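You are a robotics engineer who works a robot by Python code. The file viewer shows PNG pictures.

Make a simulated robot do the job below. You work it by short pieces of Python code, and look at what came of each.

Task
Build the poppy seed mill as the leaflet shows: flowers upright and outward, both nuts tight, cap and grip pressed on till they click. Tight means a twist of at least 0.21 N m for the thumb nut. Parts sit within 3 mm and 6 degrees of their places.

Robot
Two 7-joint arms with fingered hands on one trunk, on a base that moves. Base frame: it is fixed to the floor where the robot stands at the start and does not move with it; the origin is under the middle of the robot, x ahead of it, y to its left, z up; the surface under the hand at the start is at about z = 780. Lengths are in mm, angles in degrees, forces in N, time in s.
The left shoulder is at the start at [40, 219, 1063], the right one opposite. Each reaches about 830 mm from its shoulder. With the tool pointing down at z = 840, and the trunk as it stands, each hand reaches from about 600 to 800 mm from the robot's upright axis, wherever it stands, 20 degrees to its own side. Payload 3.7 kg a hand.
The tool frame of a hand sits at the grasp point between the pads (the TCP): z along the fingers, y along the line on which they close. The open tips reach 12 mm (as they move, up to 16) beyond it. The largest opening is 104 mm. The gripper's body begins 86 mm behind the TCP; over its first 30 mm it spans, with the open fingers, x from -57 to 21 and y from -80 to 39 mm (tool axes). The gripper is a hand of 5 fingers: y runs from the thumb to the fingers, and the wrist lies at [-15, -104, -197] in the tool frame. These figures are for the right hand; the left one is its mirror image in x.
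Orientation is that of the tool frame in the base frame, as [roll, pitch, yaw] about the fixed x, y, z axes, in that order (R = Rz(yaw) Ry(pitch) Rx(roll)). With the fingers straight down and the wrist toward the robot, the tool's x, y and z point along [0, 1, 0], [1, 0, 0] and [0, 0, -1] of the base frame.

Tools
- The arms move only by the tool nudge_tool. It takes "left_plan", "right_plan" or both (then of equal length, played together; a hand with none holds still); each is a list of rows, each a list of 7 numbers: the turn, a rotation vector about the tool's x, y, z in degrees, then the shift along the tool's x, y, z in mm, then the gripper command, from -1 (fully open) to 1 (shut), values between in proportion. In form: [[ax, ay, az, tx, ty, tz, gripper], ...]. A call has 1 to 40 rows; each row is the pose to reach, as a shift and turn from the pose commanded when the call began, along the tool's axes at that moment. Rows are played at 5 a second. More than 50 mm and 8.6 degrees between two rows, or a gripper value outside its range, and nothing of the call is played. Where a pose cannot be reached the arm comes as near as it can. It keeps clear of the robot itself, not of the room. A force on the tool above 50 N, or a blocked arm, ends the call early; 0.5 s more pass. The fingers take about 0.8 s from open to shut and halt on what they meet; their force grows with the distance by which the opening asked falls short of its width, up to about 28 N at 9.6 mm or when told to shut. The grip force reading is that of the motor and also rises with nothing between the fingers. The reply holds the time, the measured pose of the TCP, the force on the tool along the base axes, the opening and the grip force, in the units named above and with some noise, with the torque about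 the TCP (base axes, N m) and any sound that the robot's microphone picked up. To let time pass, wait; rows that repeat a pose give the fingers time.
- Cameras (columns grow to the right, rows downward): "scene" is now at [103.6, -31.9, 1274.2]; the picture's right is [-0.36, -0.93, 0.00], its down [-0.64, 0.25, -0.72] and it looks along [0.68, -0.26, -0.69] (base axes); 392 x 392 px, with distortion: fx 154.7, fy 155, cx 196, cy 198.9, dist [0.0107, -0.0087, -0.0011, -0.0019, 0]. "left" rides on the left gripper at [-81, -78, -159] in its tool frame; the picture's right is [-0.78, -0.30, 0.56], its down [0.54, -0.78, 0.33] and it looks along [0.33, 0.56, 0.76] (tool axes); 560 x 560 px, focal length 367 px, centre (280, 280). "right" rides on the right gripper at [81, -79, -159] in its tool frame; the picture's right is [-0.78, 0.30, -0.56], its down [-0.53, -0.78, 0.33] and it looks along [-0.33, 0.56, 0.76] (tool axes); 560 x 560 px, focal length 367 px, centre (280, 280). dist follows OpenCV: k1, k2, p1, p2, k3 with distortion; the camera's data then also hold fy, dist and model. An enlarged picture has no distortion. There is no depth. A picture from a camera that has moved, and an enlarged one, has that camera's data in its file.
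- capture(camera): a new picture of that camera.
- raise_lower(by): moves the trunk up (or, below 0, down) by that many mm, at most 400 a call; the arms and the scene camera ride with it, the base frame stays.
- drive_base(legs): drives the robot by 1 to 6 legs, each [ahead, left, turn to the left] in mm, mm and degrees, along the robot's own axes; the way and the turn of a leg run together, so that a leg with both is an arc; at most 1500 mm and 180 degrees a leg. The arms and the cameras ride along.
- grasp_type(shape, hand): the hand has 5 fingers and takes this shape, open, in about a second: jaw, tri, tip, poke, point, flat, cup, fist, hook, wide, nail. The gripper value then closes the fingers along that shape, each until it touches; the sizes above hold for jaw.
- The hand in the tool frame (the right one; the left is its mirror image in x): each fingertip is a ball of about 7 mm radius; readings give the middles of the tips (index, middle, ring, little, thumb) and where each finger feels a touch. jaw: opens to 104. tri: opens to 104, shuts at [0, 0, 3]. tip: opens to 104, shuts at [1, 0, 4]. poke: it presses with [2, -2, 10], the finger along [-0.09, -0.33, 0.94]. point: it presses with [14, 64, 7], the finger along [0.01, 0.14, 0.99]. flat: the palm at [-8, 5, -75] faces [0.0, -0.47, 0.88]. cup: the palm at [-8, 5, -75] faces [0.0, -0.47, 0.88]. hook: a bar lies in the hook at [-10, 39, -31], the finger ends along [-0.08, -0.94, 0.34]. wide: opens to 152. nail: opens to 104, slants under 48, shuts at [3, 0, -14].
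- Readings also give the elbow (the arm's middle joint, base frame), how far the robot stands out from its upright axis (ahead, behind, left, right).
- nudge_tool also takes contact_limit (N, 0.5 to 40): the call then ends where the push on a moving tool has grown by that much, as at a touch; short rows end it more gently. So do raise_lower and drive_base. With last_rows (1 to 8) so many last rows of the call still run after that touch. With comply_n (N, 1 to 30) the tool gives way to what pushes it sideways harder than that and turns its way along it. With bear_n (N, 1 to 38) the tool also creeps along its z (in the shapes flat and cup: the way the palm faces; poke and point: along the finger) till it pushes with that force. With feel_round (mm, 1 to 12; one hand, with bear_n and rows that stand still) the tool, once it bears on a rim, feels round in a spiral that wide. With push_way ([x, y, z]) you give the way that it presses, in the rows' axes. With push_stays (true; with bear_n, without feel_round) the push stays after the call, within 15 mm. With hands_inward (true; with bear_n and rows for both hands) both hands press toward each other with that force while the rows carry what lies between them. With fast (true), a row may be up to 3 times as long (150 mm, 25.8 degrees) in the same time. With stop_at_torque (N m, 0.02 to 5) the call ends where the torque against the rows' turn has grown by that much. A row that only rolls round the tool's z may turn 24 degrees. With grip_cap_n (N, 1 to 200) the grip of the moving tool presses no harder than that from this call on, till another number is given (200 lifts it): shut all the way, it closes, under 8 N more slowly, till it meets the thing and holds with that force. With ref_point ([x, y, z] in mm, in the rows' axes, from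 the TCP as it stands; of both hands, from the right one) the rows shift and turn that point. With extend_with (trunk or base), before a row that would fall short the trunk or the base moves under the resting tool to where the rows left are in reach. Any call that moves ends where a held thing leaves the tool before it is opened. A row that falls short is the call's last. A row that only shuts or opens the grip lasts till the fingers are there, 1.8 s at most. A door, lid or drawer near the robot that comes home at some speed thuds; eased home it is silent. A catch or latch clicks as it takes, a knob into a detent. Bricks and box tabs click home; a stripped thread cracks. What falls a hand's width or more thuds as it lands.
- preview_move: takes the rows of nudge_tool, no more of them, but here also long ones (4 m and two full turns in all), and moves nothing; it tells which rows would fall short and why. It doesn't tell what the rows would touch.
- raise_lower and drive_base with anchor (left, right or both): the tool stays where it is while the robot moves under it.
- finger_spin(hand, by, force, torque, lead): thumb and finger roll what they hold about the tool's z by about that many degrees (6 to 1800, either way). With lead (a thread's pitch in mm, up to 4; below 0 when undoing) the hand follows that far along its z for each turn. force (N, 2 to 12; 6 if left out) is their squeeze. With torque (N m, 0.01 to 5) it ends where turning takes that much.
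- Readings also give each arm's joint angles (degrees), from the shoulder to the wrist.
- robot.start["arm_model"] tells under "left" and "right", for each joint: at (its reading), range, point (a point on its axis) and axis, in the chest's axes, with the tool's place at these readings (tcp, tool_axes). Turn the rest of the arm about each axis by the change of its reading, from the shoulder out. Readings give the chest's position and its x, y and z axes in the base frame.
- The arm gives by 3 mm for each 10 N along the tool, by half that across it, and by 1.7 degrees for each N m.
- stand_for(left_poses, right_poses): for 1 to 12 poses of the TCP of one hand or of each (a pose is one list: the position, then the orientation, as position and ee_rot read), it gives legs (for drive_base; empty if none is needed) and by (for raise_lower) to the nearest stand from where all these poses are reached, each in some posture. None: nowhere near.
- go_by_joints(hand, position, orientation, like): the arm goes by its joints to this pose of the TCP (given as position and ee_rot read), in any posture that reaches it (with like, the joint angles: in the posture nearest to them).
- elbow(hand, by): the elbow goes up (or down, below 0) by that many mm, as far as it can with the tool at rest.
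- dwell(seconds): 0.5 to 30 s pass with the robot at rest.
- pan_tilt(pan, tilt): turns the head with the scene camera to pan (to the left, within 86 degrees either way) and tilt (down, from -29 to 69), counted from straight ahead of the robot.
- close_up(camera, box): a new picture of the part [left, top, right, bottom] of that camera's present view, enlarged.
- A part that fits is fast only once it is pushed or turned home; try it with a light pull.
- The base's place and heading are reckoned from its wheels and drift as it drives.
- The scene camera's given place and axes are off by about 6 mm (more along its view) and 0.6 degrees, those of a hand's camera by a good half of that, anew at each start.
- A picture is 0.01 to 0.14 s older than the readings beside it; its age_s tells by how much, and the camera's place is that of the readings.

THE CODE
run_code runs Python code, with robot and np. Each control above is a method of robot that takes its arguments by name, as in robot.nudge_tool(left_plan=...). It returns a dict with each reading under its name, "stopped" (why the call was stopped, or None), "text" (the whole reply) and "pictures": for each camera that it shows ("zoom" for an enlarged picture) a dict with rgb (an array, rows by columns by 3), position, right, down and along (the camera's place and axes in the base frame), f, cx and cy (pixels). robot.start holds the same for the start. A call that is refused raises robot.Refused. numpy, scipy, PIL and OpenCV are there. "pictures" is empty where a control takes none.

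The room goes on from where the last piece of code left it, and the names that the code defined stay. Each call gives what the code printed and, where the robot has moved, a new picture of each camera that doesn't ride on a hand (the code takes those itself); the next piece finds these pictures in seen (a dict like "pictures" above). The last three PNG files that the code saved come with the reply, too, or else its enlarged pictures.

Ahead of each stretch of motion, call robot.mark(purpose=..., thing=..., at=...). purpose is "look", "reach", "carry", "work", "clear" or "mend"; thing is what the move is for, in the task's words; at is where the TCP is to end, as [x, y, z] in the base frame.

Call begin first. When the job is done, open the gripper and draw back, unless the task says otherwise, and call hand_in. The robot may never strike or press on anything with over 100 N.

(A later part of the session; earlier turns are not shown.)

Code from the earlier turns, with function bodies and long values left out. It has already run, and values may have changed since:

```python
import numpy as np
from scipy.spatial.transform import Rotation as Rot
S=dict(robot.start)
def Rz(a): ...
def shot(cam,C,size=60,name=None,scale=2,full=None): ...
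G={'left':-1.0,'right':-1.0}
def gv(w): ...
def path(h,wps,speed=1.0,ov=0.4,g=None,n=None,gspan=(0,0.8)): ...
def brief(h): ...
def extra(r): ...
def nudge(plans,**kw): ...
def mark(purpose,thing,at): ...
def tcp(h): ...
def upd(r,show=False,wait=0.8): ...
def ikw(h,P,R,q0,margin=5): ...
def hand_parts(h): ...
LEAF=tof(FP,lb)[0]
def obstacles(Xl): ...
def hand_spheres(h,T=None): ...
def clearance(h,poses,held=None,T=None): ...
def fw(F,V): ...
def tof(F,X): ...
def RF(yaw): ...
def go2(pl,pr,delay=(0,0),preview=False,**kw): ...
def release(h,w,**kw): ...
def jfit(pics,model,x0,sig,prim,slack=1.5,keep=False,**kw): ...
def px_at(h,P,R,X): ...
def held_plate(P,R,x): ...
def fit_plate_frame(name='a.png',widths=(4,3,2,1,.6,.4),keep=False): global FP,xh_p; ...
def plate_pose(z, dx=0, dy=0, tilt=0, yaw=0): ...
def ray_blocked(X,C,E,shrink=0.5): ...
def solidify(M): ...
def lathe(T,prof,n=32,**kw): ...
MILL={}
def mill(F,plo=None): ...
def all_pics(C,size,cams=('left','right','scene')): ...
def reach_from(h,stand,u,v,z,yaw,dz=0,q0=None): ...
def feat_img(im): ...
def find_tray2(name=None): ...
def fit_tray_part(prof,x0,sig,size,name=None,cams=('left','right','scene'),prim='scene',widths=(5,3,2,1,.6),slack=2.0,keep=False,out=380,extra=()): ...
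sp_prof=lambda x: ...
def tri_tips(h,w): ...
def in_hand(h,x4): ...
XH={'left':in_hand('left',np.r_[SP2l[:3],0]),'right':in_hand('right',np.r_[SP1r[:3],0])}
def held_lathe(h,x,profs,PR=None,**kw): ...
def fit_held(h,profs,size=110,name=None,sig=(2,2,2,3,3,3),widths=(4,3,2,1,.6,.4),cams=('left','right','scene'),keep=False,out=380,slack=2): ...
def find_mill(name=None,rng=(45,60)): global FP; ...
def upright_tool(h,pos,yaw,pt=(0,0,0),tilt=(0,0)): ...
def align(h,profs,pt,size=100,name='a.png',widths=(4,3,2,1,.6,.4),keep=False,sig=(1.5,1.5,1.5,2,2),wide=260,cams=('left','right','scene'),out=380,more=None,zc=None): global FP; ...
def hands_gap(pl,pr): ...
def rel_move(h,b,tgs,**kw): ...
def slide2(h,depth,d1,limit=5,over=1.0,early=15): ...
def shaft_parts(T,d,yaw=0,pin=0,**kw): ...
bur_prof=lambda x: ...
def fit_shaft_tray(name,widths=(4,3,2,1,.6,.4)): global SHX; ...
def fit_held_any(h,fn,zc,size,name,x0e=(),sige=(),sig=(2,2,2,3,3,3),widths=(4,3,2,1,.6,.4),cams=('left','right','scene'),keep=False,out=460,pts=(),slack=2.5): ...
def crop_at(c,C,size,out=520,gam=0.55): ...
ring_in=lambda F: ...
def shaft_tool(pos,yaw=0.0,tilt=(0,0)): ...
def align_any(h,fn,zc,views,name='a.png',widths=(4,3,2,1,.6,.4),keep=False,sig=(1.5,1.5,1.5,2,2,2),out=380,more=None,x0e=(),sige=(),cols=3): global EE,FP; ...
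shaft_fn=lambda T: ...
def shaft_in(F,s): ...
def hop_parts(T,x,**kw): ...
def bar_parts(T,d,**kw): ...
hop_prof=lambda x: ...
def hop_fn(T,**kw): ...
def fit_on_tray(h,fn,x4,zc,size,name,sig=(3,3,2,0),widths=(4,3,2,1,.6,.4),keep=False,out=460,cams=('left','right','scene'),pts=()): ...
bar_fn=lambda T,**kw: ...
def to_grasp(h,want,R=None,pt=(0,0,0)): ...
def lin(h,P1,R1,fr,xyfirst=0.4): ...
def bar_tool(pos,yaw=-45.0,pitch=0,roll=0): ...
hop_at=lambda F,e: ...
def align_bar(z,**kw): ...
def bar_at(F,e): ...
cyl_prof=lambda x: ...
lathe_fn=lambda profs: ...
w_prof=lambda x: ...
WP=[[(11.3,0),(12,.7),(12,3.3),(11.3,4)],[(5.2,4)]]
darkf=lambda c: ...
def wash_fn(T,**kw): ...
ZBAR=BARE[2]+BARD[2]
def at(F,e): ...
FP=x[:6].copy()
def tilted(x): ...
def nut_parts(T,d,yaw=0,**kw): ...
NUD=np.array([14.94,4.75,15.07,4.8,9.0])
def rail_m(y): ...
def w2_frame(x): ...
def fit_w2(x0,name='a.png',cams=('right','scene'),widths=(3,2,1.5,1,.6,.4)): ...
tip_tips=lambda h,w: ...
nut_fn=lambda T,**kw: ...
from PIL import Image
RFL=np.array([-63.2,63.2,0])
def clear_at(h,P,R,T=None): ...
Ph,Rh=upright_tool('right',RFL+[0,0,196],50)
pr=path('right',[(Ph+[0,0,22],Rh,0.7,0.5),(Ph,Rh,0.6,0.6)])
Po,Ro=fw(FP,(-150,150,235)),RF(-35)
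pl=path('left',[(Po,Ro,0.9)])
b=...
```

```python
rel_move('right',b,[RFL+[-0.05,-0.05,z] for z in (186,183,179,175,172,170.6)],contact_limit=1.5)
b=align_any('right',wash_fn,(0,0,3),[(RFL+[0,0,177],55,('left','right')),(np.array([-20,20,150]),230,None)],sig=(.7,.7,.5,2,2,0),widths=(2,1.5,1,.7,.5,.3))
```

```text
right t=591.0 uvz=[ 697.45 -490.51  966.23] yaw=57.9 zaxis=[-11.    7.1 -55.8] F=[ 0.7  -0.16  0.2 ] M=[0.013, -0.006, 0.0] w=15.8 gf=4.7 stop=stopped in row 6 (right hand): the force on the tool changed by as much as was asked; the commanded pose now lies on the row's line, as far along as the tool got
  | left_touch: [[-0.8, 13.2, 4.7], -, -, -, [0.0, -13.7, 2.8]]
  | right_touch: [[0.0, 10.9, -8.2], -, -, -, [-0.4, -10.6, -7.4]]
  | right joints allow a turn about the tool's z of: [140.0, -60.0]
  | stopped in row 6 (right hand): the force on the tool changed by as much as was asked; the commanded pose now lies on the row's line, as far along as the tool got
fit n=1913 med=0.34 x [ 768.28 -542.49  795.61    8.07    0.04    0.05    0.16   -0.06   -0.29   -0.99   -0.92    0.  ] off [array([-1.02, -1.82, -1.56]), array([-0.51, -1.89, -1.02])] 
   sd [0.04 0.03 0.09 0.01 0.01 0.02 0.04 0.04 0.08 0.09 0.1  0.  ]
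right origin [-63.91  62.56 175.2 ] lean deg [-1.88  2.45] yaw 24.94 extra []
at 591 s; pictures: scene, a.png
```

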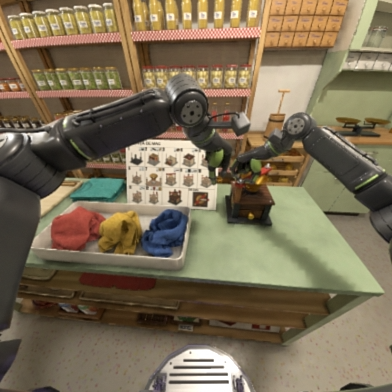

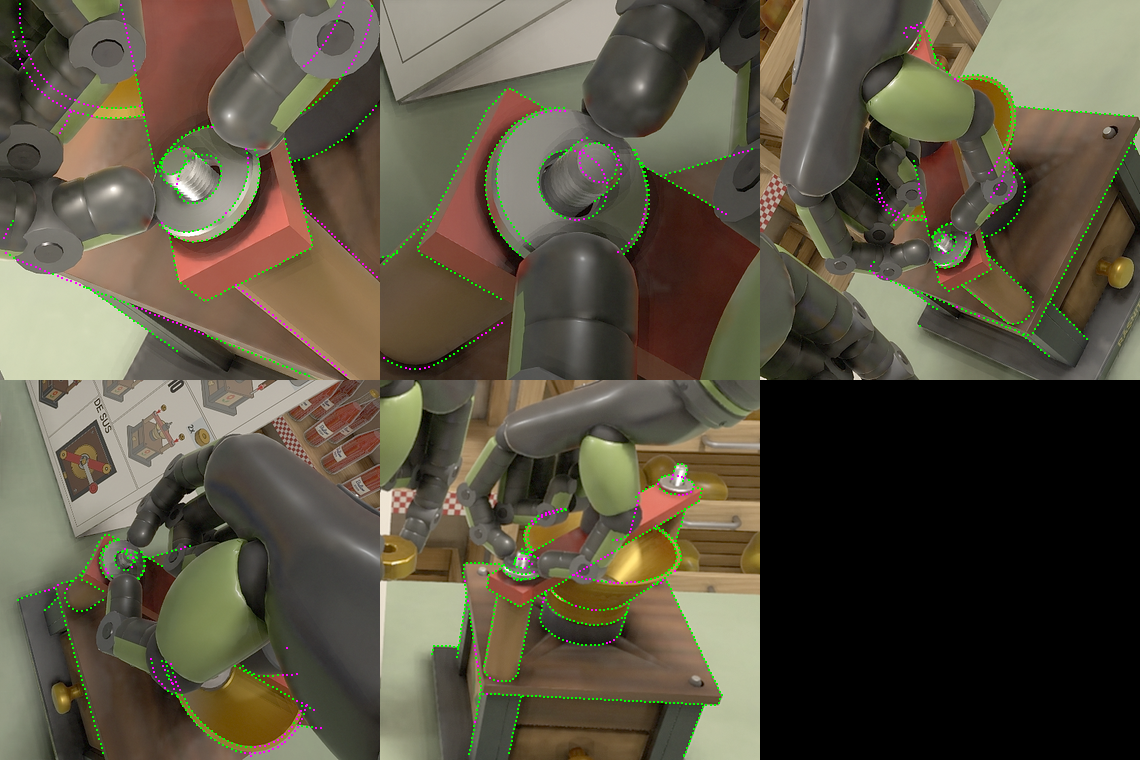

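```python
rel_move('right',b,[RFL+[-0.1,-0.1,z] for z in (173.3,171.6,170.4)],contact_limit=2.5)
b=align_any('right',wash_fn,(0,0,3),[(RFL+[0,0,175],55,('left','right')),(np.array([-20,20,150]),230,None)],sig=(.7,.7,.5,2,2,0),widths=(2,1.5,1,.7,.5,.3))
```

```text
right t=592.0 uvz=[ 698.95 -489.48  960.28] yaw=57.8 zaxis=[-11.    7.2 -55.8] F=[-0.21 -0.29  0.5 ] M=[0.024, 0.02, 0.01] w=15.7 gf=4.6 stop=None
  | left_touch: [[-1.6, 12.7, 3.4], -, -, -, [0.1, -14.3, 2.8]]
  | right_touch: [[0.0, 11.4, -8.5], -, -, -, [-0.5, -11.7, -6.6]]
  | right joints allow a turn about the tool's z of: [140.0, -60.0]
fit n=1830 med=0.36 x [ 769.47 -542.98  795.12    8.04    0.03    0.12    0.02   -0.12   -0.34    1.68   -0.14    0.  ] off [array([-2.52, -1.25, -0.94]), array([-1.87, -1.41, -0.49])] 
   sd [0.04 0.03 0.09 0.01 0.01 0.02 0.04 0.04 0.08 0.11 0.11 0.  ]
right origin [-63.57  63.93 170.  ] lean deg [-1.36  0.78] yaw 24.89 extra []
at 592 s; pictures: scene, a.png
```

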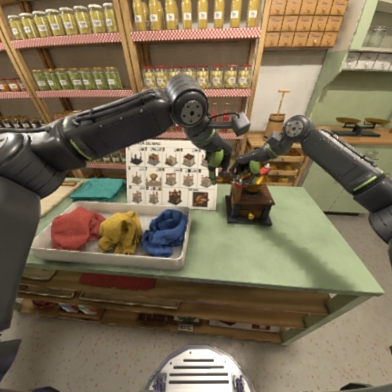

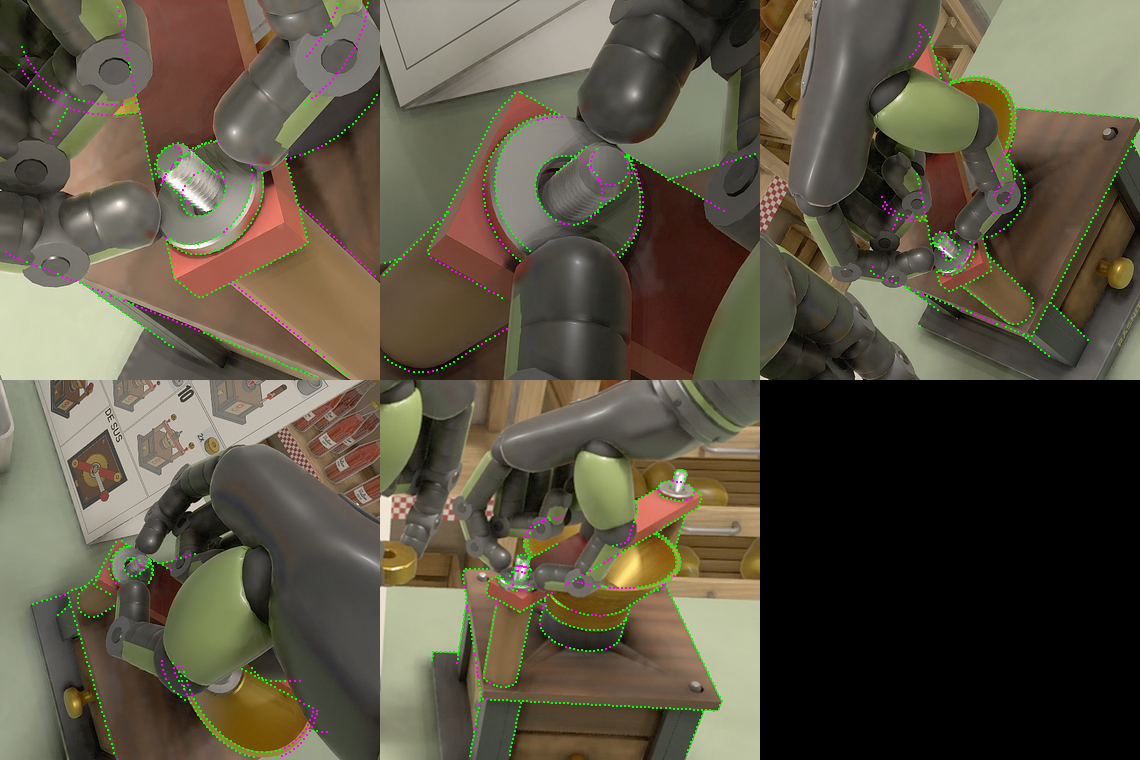

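```python
release('right',36,thing='washer')
MILL['wFL']=lambda F: wash_fn(lambda V: fw(F,np.array(V,float)+[-63.3,63.4,170]))
fit_held_any('left',lambda T,e:nut_fn(T),(0,0,10),75,'n2.png',sig=(1.5,1.5,1,3,3,3),widths=(2,1.5,1,.6,.4),cams=('left',))
P,R=tcp('right'); Po,Ro=fw(FP,(-135,-105,245)),RF(50)
pr=path('right',[(P+[0,0,55],R,0.7,0.4),(Po,Ro,0.8,0.45)])
for yw in (-20,-35,-50):
    Ph,Rh=upright_tool('left',RFL+[0,0,196],yw)
    Pf,Rf=upright_tool('left',RFL+[0,0,174],yw)
    print(yw,clear_at('left',Pf,Rf,tip_tips('left',40)),hands_gap([(Pf,Rf)],[(Po,Ro)]),ikw('left',Pf,Rf,S['left_joint angles'])[:2])
print(px_at('right',Po,Ro,fw(FP,[RFL+[0,0,190]])))
```

```text
right t=593.5 uvz=[ 698.89 -489.61  959.81] yaw=57.8 zaxis=[-11.    7.1 -55.8] F=[ 0.26 -0.11  0.8 ] M=[0.007, -0.019, -0.02] w=35.8 gf=0.0 stop=None
  | left_mean force: [0.0, 0.04, -0.36]
  | left_touch: [[-1.2, 13.3, 3.4], -, -, -, [-0.4, -13.6, 3.3]]
  | right_mean force: [-0.13, -0.09, 0.26]
  | right joints allow a turn about the tool's z of: [140.0, -60.0]
fit n=97 med=0.41 x [-0.38  0.   -0.5   0.99  1.12 -0.58] off [] 
   sd [0.12 0.13 0.23 0.36 0.28 0.46]
left in hand [ 0.23 -1.16 13.55] axis in tool (deg) [1.57 0.36] in room [1.14 1.29] yaw 45.0
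-20 {'rodFL': 14.2, 'spacers': 21.6, 'hopper': 22.4, 'bar': 6.8} 65.9 (array([105.57,  -8.44, -88.  ,  55.21,  77.75, -70.58,  41.42]), np.float64(2.805757999154449e-13))
-35 {'rodFL': 14.2, 'spacers': 21.6, 'hopper': 21.1, 'bar': 6.8, 'collar': 28.3} 99.3 (array([103.09,  -6.15, -84.26,  54.49,  82.92, -66.83,  22.84]), np.float64(2.31338730765465e-13))
-50 {'rodFL': 14.2, 'spacers': 21.6, 'hopper': 20.9, 'bar': 6.8, 'collar': 27.9} 98.4 (array([100.77,  -6.13, -80.07,  49.75,  90.23, -66.31,   1.39]), np.float64(3.731858604569956e-13))
[[257. 148. 304.]]
at 593 s; pictures: scene, n2.png
```

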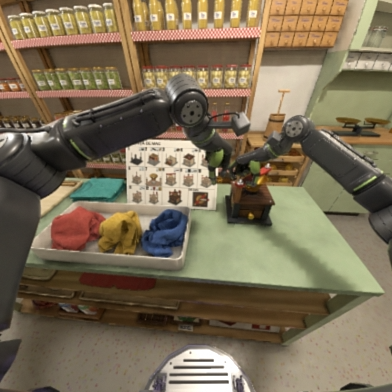

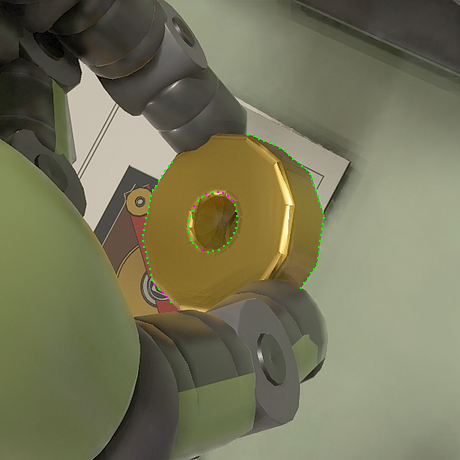

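```python
MILL['wFL']=lambda F:[lathe(lambda V:fw(F,V+np.array([-63.4,63.5,ZBAR])),WP[0],w=0.3)]
Rh=RF(-32); Ph=fw(FP,RFL+[0,0,195])-Rh@XH['left'][:3]
pl=path('left',[(Ph+[0,0,18],Rh,0.6,0.5),(Ph,Rh,0.6,0.6)])
d=5
P,R=tcp('left'); pld=[(P,R,1)]*d+pl
print(len(pl),len(pr),hands_gap(pld,pr)); clearance('right',pr); clearance('left',pl)
go2(pl,pr,delay=(d,0),preview=True)
```

```text
9 11 75.0
clearance {('hand', 'rodFL'): (13.4, 1), ('hand', 'spacers'): (18.0, 1), ('hand', 'shaft'): (20.1, 1), ('hand', 'hopper'): (30.7, 1), ('hand', 'bar'): (8.5, 1), ('hand', 'collar'): (20.6, 1)}
clearance {('hand', 'rodFL'): (15.9, 9), ('hand', 'bar'): (27.5, 9), ('hand', 'spacers'): (38.8, 9)}
14 every row is in reach
at 593 s; pictures: scene
```

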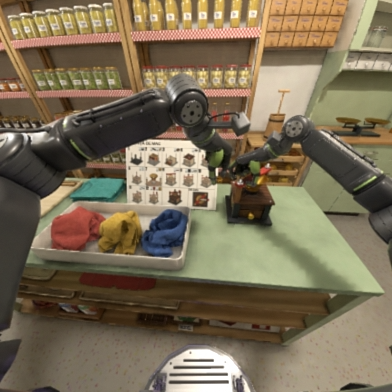

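```python
mark('carry','thumb nut',Ph)
go2(pl,pr,delay=(d,0))
nutf=lambda T:nut_parts(T,NUD,nohub=True)
b=align_any('left',nutf,(0,0,10),[(RFL+[0,0,196],70,None),(np.array([-20,20,150]),230,None)],sig=(1,1,.7,2,2,2),widths=(4,3,2,1.5,1,.7,.5,.3))
```

```text
left t=597.4 uvz=[ 698.4  -488.1  1006.28] yaw=-24.0 zaxis=[  0.    0.1 -57.3] F=[-1.25 -0.38  0.1 ] M=[-0.027, 0.043, 0.03] w=24.8 gf=8.2 stop=None
right t=597.4 uvz=[ 651.32 -667.37 1040.52] yaw=58.1 zaxis=[ -0.3   0.  -57.3] F=[ 0.14  0.48 -0.2 ] M=[-0.013, 0.006, -0.01] w=35.8 gf=0.1 stop=None
  | left_touch: [[-1.4, 12.5, 3.5], -, -, -, [0.8, -13.7, 3.1]]
  | left joints allow a turn about the tool's z of: [40.0, -50.0]
  | right joints allow a turn about the tool's z of: [170.0, -60.0]
fit n=2957 med=0.27 x [ 768.66 -544.02  794.06    7.99    0.07    0.17    0.02    0.38    0.71   -0.17    0.29    0.9 ] off [array([1.41, 1.55, 0.31]), array([-1.14, -0.37,  0.53])] 
   sd [0.04 0.03 0.06 0.01 0.01 0.02 0.04 0.04 0.07 0.14 0.09 0.29]
left origin [-62.67  65.87 197.71] lean deg [1.02 1.41] yaw 40.8 extra []
at 597 s; pictures: scene, a.png
```

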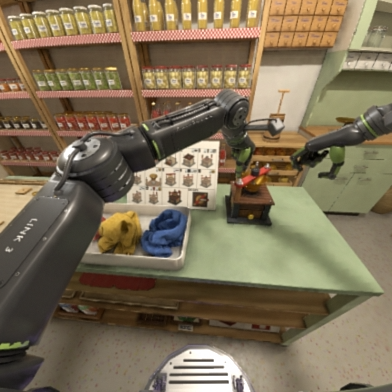

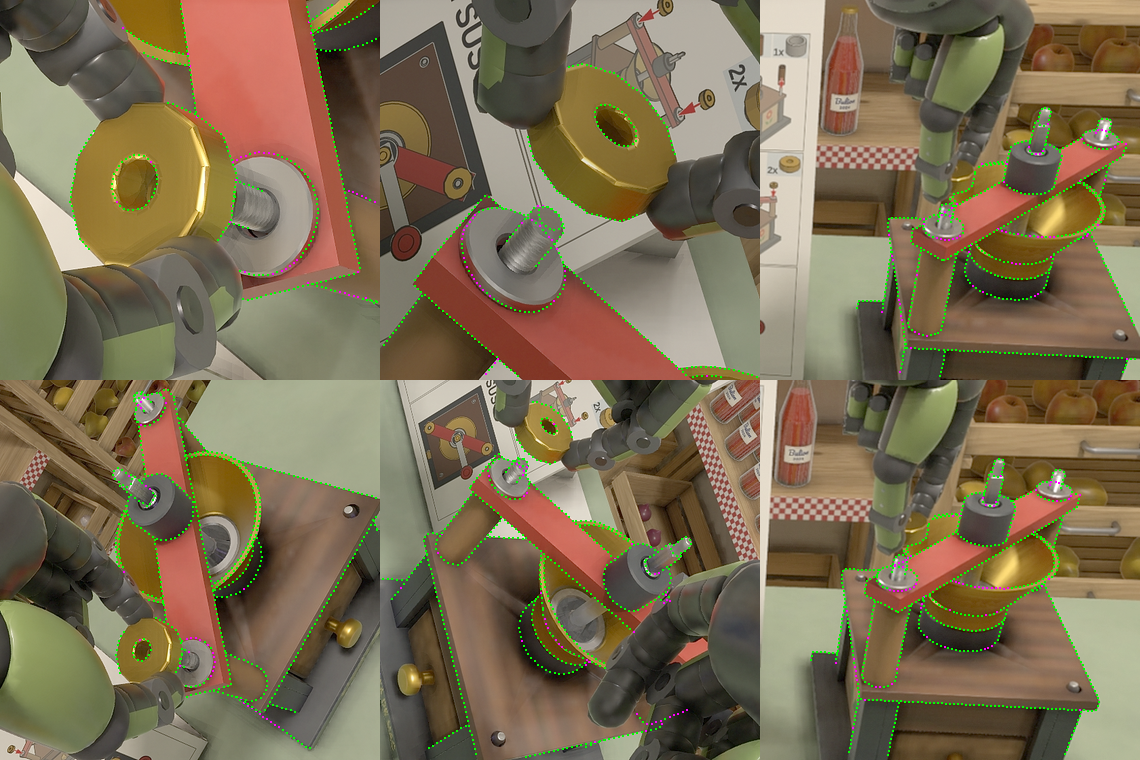

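```python
p=shot('right',fw(FP,RFL+[0,0,181]),26); 
im=Image.fromarray(p['rgb']).resize((900,900),Image.LANCZOS)
from PIL import ImageDraw
def prj(p,X):
    d=np.atleast_2d(X)-p['position']; z=d@p['along']; return np.c_[p['cx']+p['f']*(d@p['right'])/z,p['cy']+p['f']*(d@p['down'])/z]
c=tof(FP,np.array(p['position'])[None])[0]; e=c[:2]-RFL[:2]; e/=np.linalg.norm(e)
zs=np.arange(174,187,0.05); X=fw(FP,np.c_[np.tile(RFL[:2]+4*e,(len(zs),1)),zs]); q=prj(p,X)
print(p['rgb'].shape)
from scipy.ndimage import map_coordinates
g=p['rgb'].astype(float).mean(2); prof=map_coordinates(g,[q[:,1],q[:,0]],order=1)
pf=prof-np.convolve(prof,np.ones(41)/41,'same'); pf=pf[25:-25]
per=np.arange(0.5,4.1,0.02); a=[abs((pf*np.exp(2j*np.pi*zs[25:-25]/k)).sum()) for k in per]; print(per[np.argsort(a)[::-1][:6]])
im.save('t.png')
```

```text
(560, 560, 3)
[1.28 1.26 1.3  1.32 1.24 1.34]
at 597 s; pictures: t.png
```

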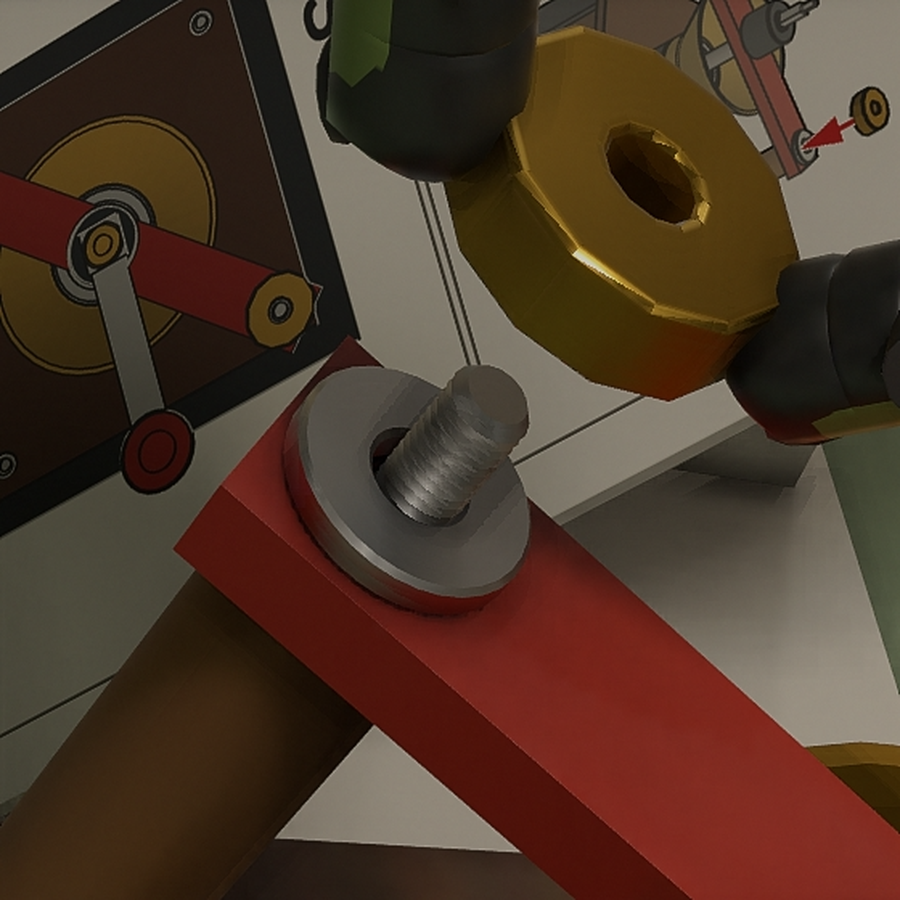

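```python
mark('carry','thumb nut',fw(FP,RFL+[0,0,198]))
t=RFL+[-0.05,0.3,0]
rel_move('left',b,[t+[0,0,195],t+[0,0,192],t+[0,0,190.5]],contact_limit=2)
b=align_any('left',nutf,(0,0,10),[(RFL+[0,0,192],70,None),(np.array([-20,20,150]),230,None)],sig=(.7,.7,.5,1.5,1.5,2),widths=(3,2,1.5,1,.7,.5,.3))
```

```text
left t=598.5 uvz=[ 699.07 -491.49  998.87] yaw=-23.9 zaxis=[ -0.    0.1 -57.3] F=[-0.56 -0.22 -0.7 ] M=[-0.002, -0.022, -0.01] w=24.8 gf=8.3 stop=None
  | left_touch: [[-1.2, 13.2, 3.5], -, -, -, [0.1, -14.7, 2.5]]
  | left joints allow a turn about the tool's z of: [40.0, -50.0]
fit n=2841 med=0.28 x [ 767.96 -544.35  795.26    8.02    0.04    0.21    0.16    0.22    0.43   -0.06   -0.41   -0.29] off [array([ 2.02,  1.9 , -0.84]), array([-0.64, -0.11, -0.49])] 
   sd [0.04 0.02 0.06 0.01 0.01 0.02 0.04 0.04 0.07 0.15 0.09 0.3 ]
left origin [-61.47  62.66 188.65] lean deg [0.71 1.21] yaw 40.58 extra []
at 599 s; pictures: scene, a.png
```

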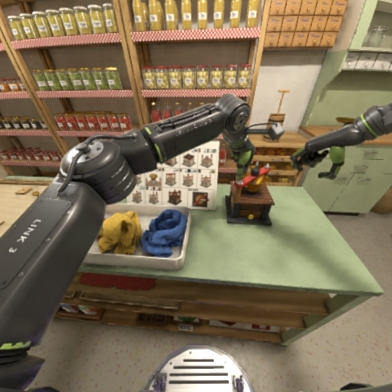

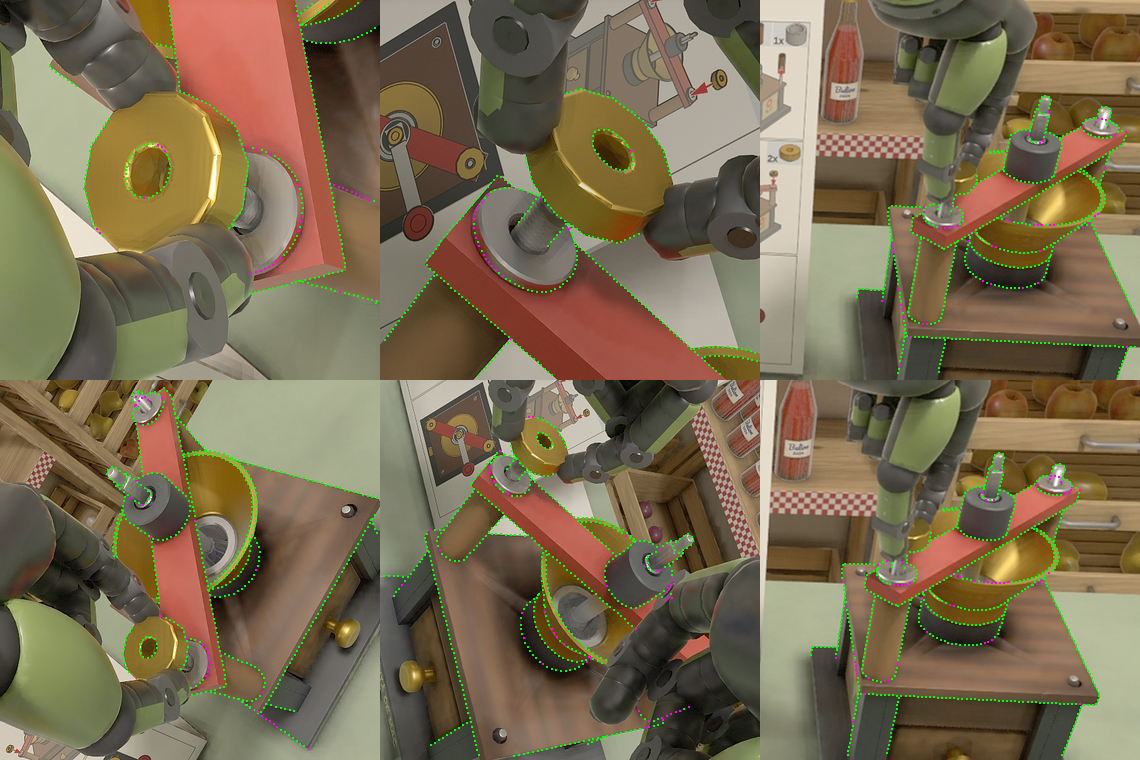

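```python
rel_move('left',b,[np.array([-62.85,63.05,188.4])],contact_limit=2)
b=align_any('left',nutf,(0,0,10),[(RFL+[0,0,192],70,None),(np.array([-20,20,150]),230,None)],sig=(.5,.5,.4,1,1,2),widths=(2,1.5,1,.7,.5,.3))
```

```text
left t=599.1 uvz=[ 696.26 -492.24  997.39] yaw=-23.9 zaxis=[  0.1   0.1 -57.3] F=[-0.2   0.24 -0.5 ] M=[0.002, 0.022, -0.01] w=24.7 gf=7.6 stop=None
  | left_touch: [[-0.9, 13.0, 4.7], -, -, -, [0.1, -14.1, 2.8]]
  | left joints allow a turn about the tool's z of: [40.0, -50.0]
fit n=2788 med=0.27 x [ 766.74 -544.22  793.89    8.06    0.02    0.17    0.32   -0.1    -0.44    0.16    0.15   -1.79] off [array([3.4 , 1.7 , 0.59]), array([ 0.86, -0.25,  0.79])] 
   sd [0.04 0.02 0.06 0.01 0.01 0.02 0.04 0.04 0.07 0.15 0.09 0.3 ]
left origin [-62.95  62.35 189.06] lean deg [0.86 1.15] yaw 38.78 extra []
at 599 s; pictures: scene, a.png
```

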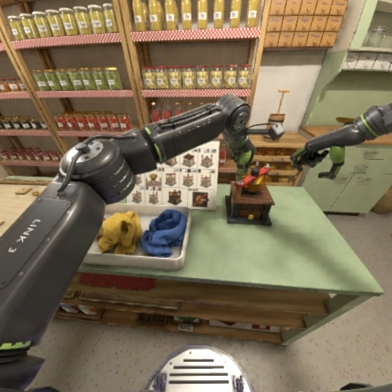

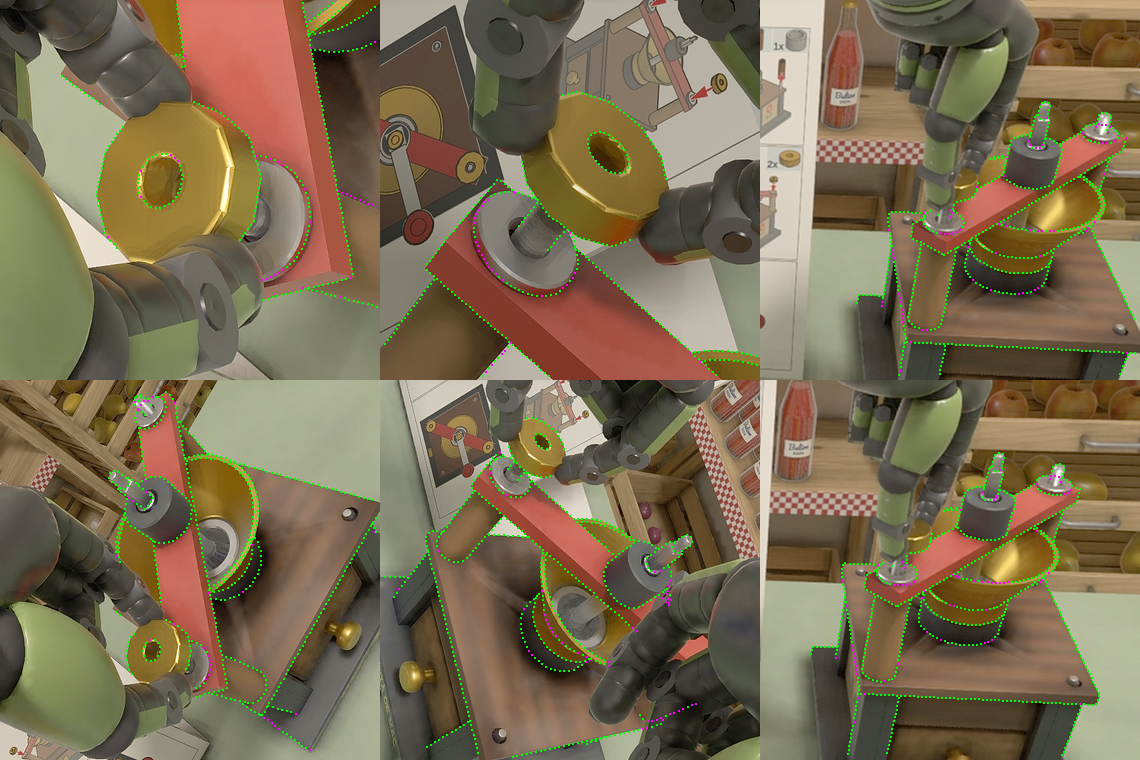

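```python
rel_move('left',b,[np.array([-63.1,63.0,z]) for z in (188,186.5,185,183.5,182,180.5,179,177.5)],contact_limit=2.5)
b=align_any('left',nutf,(0,0,10),[(RFL+[0,0,188],70,None),(np.array([-20,20,150]),230,None)],sig=(.7,.7,.5,2,2,2),widths=(2,1.5,1,.7,.5,.3))
```

```text
left t=601.4 uvz=[ 696.47 -491.34  987.18] yaw=-23.9 zaxis=[  0.1   0.2 -57.3] F=[-1.68  0.74 -1.1 ] M=[-0.014, 0.037, 0.0] w=24.5 gf=8.2 stop=stopped in row 8 (left hand): the force on the tool changed by as much as was asked; the commanded pose now lies on the row's line, as far along as the tool got
  | left_touch: [[-0.5, 12.8, 4.1], -, -, -, [0.1, -15.8, 2.4]]
  | left joints allow a turn about the tool's z of: [40.0, -50.0]
  | stopped in row 8 (left hand): the force on the tool changed by as much as was asked; the commanded pose now lies on the row's line, as far along as the tool got
fit n=2736 med=0.28 x [ 766.96 -543.99  793.65    8.      0.01    0.19   -0.56   -0.55    0.3     0.73   -2.15   -0.16] off [array([3.13, 1.49, 0.83]), array([ 0.72, -0.52,  0.88])] 
   sd [0.05 0.02 0.06 0.01 0.01 0.02 0.04 0.04 0.07 0.15 0.1  0.28]
left origin [-63.48  63.11 178.76] lean deg [-0.41 -0.85] yaw 38.59 extra []
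at 601 s; pictures: scene, a.png
```

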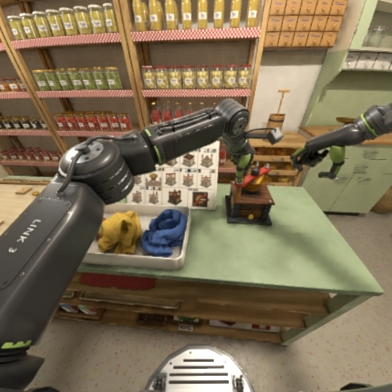

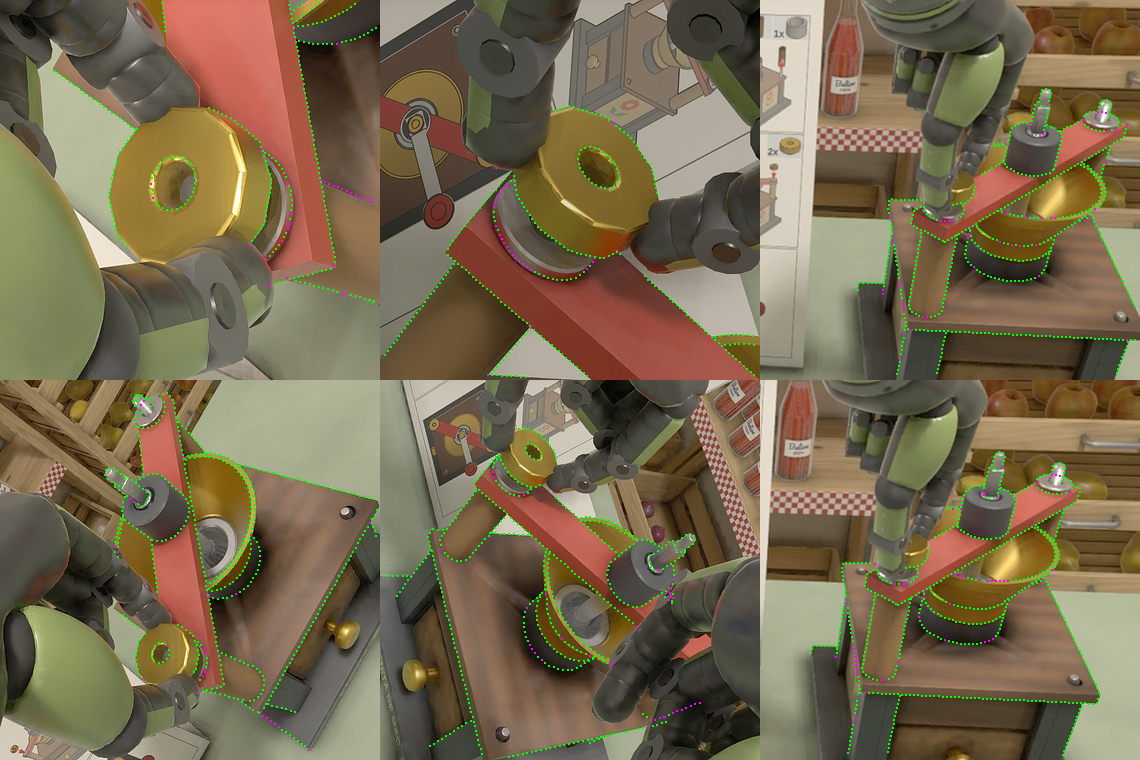

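```python
ims=[crop_at(c,fw(FP,RFL+[0,0,183]),55,520,0.6) for c in ('left','right','scene')]
W=Image.new('RGB',(1560,520))
for i,im in enumerate(ims):
    if im is not None: W.paste(im,(520*i,0))
W.save('t.png'); print(XH['left'], S['left_fingertips'])
p=shot('right',fw(FP,[65,170,60]),90); print(LEAF)
```

```text
[   0.56   -1.2    14.55 -177.03  -30.36    0.94] [[-1.2, 17.1, 4.7], [7.5, -2.7, -57.8], [24.7, -3.8, -66.5], [37.1, -5.7, -70.0], [-0.3, -19.7, 3.0]]
[-12.11 137.46 -12.71]
at 601 s; pictures: t.png
```

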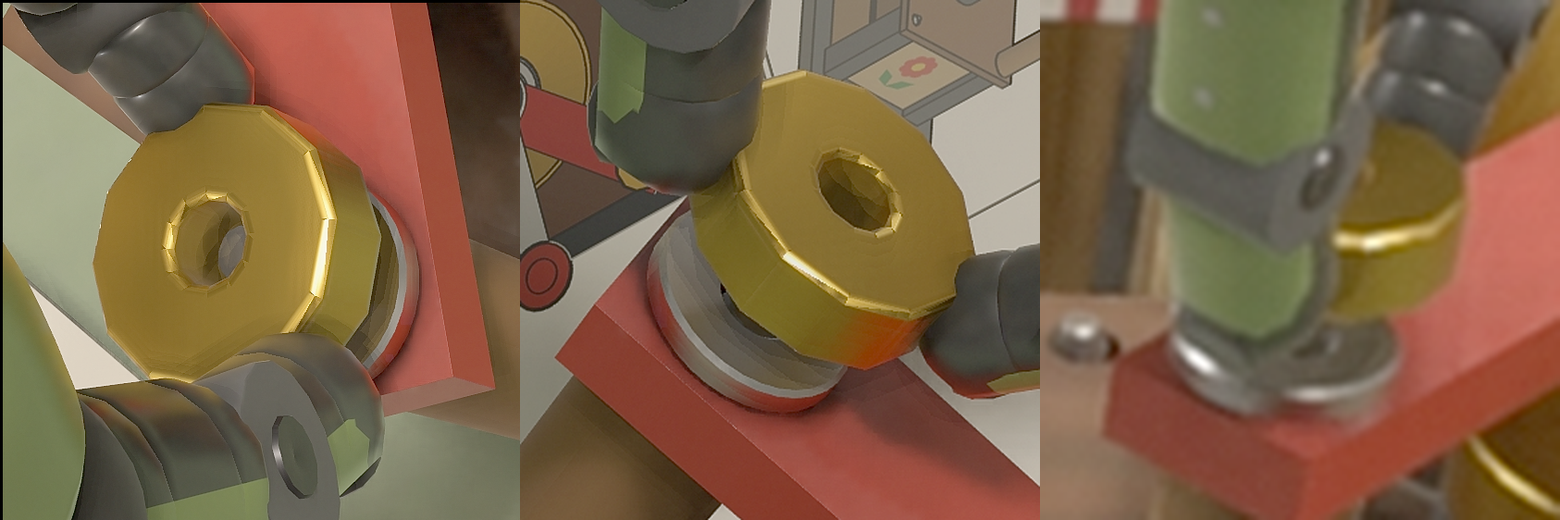

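```python
mark('work','thumb nut',tcp('left')[0]-[0,0,9])
z0=tcp('left')[0][2]
nudge({'left':[[0,0,0,0,0,0,1.0]]*3},bear_n=2.5)
print(tcp('left')[0][2]-z0)
b=align_any('left',nut_fn,(0,0,10),[(RFL+[0,0,186],70,None),(np.array([-20,20,150]),230,None)],sig=(.7,.7,.7,2,2,2),widths=(2,1.5,1,.7,.5,.3))
```

```text
left t=602.1 uvz=[ 698.42 -491.28  986.34] yaw=-23.9 zaxis=[  0.1   0.1 -57.3] F=[-1.69 -0.33  3.  ] M=[0.015, 0.017, -0.05] w=24.7 gf=8.0 stop=None
  | left_mean force: [-2.35, 0.79, 0.87]
  | left_touch: [[-0.9, 11.5, 3.6], -, -, -, [0.5, -15.8, 3.1]]
  | right_mean force: [0.12, -0.09, -0.02]
  | left joints allow a turn about the tool's z of: [40.0, -50.0]
-0.8417555202339599
fit n=2743 med=0.27 x [ 768.18 -543.91  793.5     8.01    0.03    0.23   -0.27   -0.62   -0.75   -0.14   -0.02    0.34] off [array([0.66, 1.03, 1.42]), array([-0.66, -0.57,  1.04])] 
   sd [0.04 0.02 0.06 0.01 0.01 0.02 0.04 0.04 0.07 0.16 0.1  0.27]
left origin [-63.46  63.09 178.75] lean deg [-0.55 -0.66] yaw 38.96 extra []
at 602 s; pictures: scene, a.png
```

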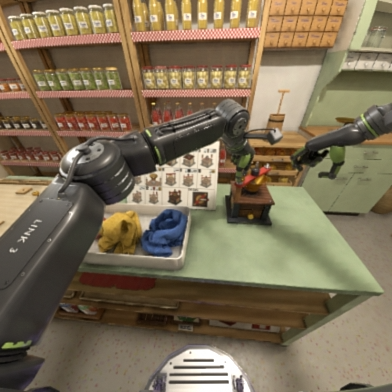

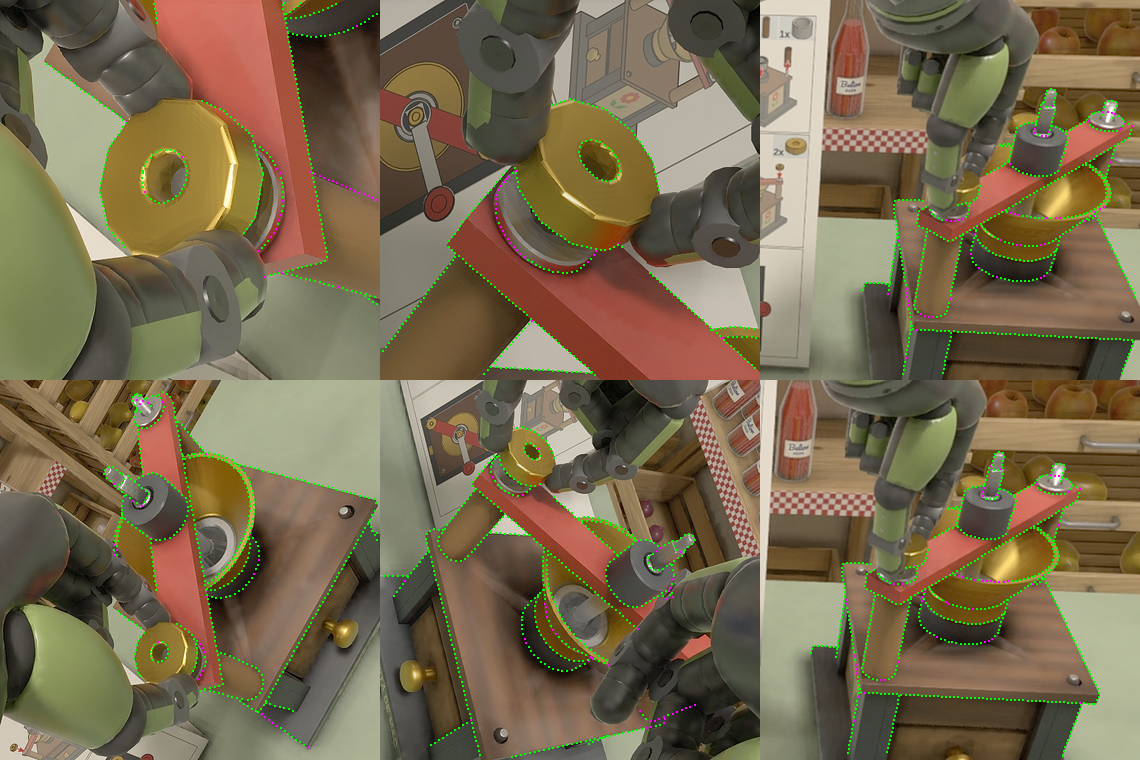

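```python
r=upd(robot.finger_spin(hand='left',by=360,force=6,torque=0.12,lead=1.25)); brief('left'); extra(r); print(S['left_fingertips'])
G['left']=gv(S['left_grip_width'])
def nut_on(rod,z0,yaw0,name='a.png',widths=(3,2,1.5,1,.7,.5,.3),cams=None,sig=(.5,.5,2,8,1,1)):
    global FP
    HP=hand_parts('left')+hand_parts('right')
    pics=all_pics(fw(FP,rod+[0,0,z0+8]),70,cams or ('left','right','scene'))+all_pics(fw(FP,[0.3*rod[0],0.3*rod[1],150]),230,('left','right','scene'))
    def nm(F,e):
        A=Rot.from_rotvec(np.radians([e[4],e[5],0])).as_matrix()@Rz(e[3])
        return nut_fn(lambda V:fw(F,(np.array(V,float)-[0,0,10])@A.T+[0,0,10]+e[:3]))
    x=jfit(pics,lambda x:solidify(mill(x[:6])+nm(x[:6],x[6:])+HP),np.r_[FP[:4],0,0,rod[0],rod[1],z0,yaw0,0,0],np.r_[3,3,2,.5,.15,.15,sig],'left',slack=3,name=name,widths=widths,size=380,cols=3)
    FP=x[:6].copy(); print('nut',np.round(x[6:],2),'disc bottom',round(x[8]+4.75,2)); return x[6:]
e=nut_on(RFL,177.7,39)
```

```text
left t=624.6 uvz=[ 698.74 -491.33  983.08] yaw=-23.9 zaxis=[  0.    0.  -57.3] F=[ 0.01 -0.32 -0.4 ] M=[-0.013, 0.006, -0.01] w=32.7 gf=0.0 stop=None
  | fingers rolled: 358.0
  | strokes: 11
[[-0.7, 22.2, 3.9], [8.4, -3.3, -51.3], [25.0, -4.6, -58.9], [35.8, -6.6, -65.6], [-0.5, -25.9, 3.3]]
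fit n=2805 med=0.30 x [ 767.86 -544.46  793.12    7.98   -0.02    0.18  -63.46   63.03  177.14   45.38    0.7    -0.49] off [array([1.9 , 3.5 , 1.57]), array([-0.27, -0.02,  1.48])] 
   sd [0.05 0.02 0.06 0.01 0.01 0.02 0.03 0.03 0.04 0.23 0.12 0.11]
nut [-63.46  63.03 177.14  45.38   0.7   -0.49] disc bottom 181.89
at 625 s; pictures: scene, a.png
```

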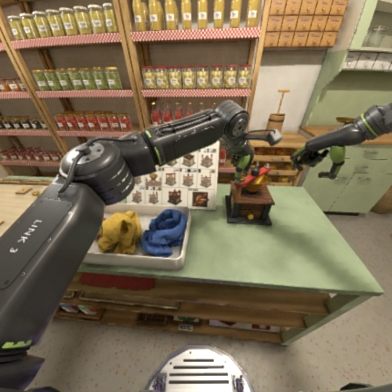

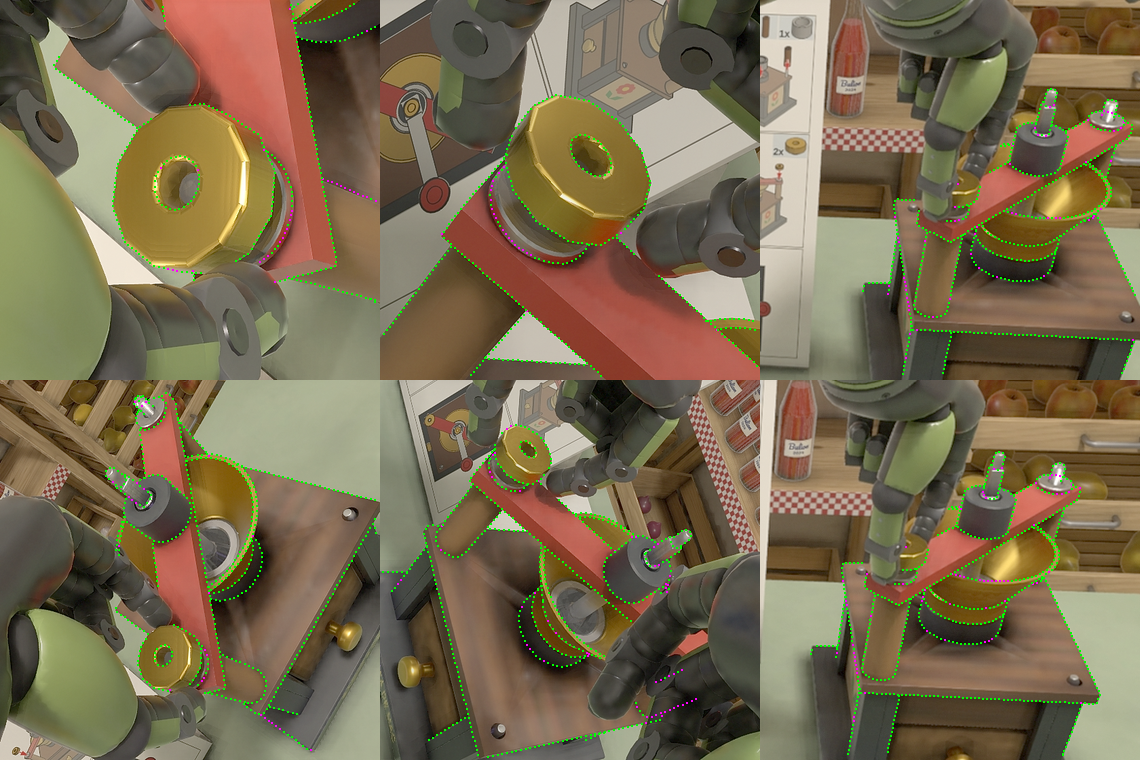

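```python
print('TCP in frame',np.round(tof(FP,tcp('left')[0][None])[0],2))
r=upd(robot.finger_spin(hand='left',by=900,force=6,torque=0.12,lead=1.25)); brief('left'); extra(r); print(S['left_fingertips'])
G['left']=gv(S['left_grip_width'])
def nut_scan(rod,zs,yaws=(0,10,20)):
    # coarse search of the nut's height by the top face's outline
    best=None
    for z in zs:
        for yw in yaws:
            pass
e=nut_on(RFL,174,45,widths=(6,4,3,2,1.5,1,.7,.5,.3),sig=(.5,.5,3,10,1,1))
print('TCP in frame',np.round(tof(FP,tcp('left')[0][None])[0],2))
```

```text
TCP in frame [-61.41  62.18 189.78]
left t=674.5 uvz=[ 697.84 -491.18  981.33] yaw=-23.9 zaxis=[  0.1   0.2 -57.3] F=[-0.06 -0.13 -0.3 ] M=[-0.004, 0.009, 0.03] w=35.1 gf=0.1 stop=None
  | left_mean force: [-0.46, 0.8, 0.0]
  | right_mean force: [0.03, -0.1, 0.04]
  | fingers rolled: 899.0
  | strokes: 24
[[-1.0, 23.8, 4.0], [9.0, -4.1, -50.7], [24.1, -6.9, -58.1], [36.2, -7.2, -65.0], [1.0, -25.8, 3.3]]
fit n=2803 med=0.27 x [ 767.69 -544.11  794.79    8.04    0.01    0.12  -63.48   62.98  173.8    37.88    0.6    -0.49] off [array([ 2.12,  3.17, -0.04]), array([-0.1 , -0.32, -0.16])] 
   sd [0.04 0.02 0.05 0.01 0.01 0.02 0.03 0.02 0.04 0.21 0.12 0.11]
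nut [-63.48  62.98 173.8   37.88   0.6   -0.49] disc bottom 178.55
TCP in frame [-61.99  62.2  186.39]
at 674 s; pictures: scene, a.png
```

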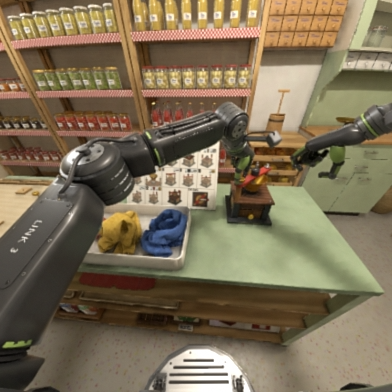

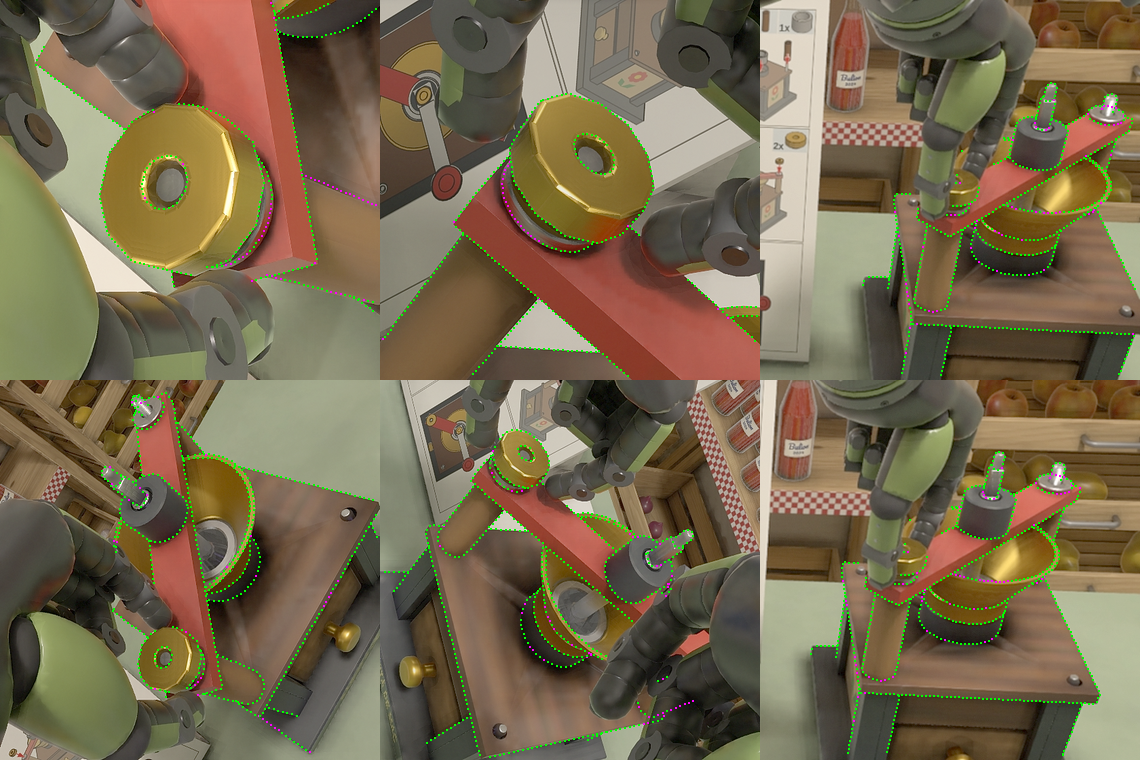

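```python
r=upd(robot.finger_spin(hand='left',by=1080,force=6,torque=0.12,lead=1.0)); brief('left'); extra(r); print(S['left_fingertips'])
G['left']=gv(S['left_grip_width'])
e=nut_on(RFL,173.8-1.3*r['fingers rolled']/360 if 'fingers rolled' in r else 171,40,widths=(4,3,2,1.5,1,.7,.5,.3),sig=(.5,.5,3,10,1,1))
print('TCP in frame',np.round(tof(FP,tcp('left')[0][None])[0],2))
```

```text
left t=715.1 uvz=[ 698.55 -490.62  981.6 ] yaw=-12.6 zaxis=[ -0.3   0.5 -57.3] F=[-0.03 -0.76  0.  ] M=[-0.013, 0.006, -0.01] w=30.5 gf=0.0 stop=the twist at the wrist rose to the torque asked for
  | left_mean force: [0.1, 0.06, 0.1]
  | right_mean force: [-0.16, 0.1, 0.21]
  | fingers rolled: 308.0
  | strokes: 10
  | stopped: the twist at the wrist rose to the torque asked for
[[0.3, 23.6, 4.7], [8.3, -3.5, -46.7], [25.4, -6.7, -55.3], [36.2, -7.5, -62.1], [-0.9, -23.3, 3.1]]
fit n=2785 med=0.23 x [ 768.09 -544.76  793.64    8.14    0.06    0.1   -63.34   63.12  173.56   33.95    0.27   -0.57] off [array([1.75, 3.94, 1.02]), array([-0.43,  0.29,  0.9 ])] 
   sd [0.04 0.02 0.05 0.01 0.01 0.02 0.04 0.03 0.05 0.22 0.13 0.12]
nut [-63.34  63.12 173.56  33.95   0.27  -0.57] disc bottom 178.31
TCP in frame [-61.35  63.54 187.8 ]
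at 715 s; pictures: scene, a.png
```

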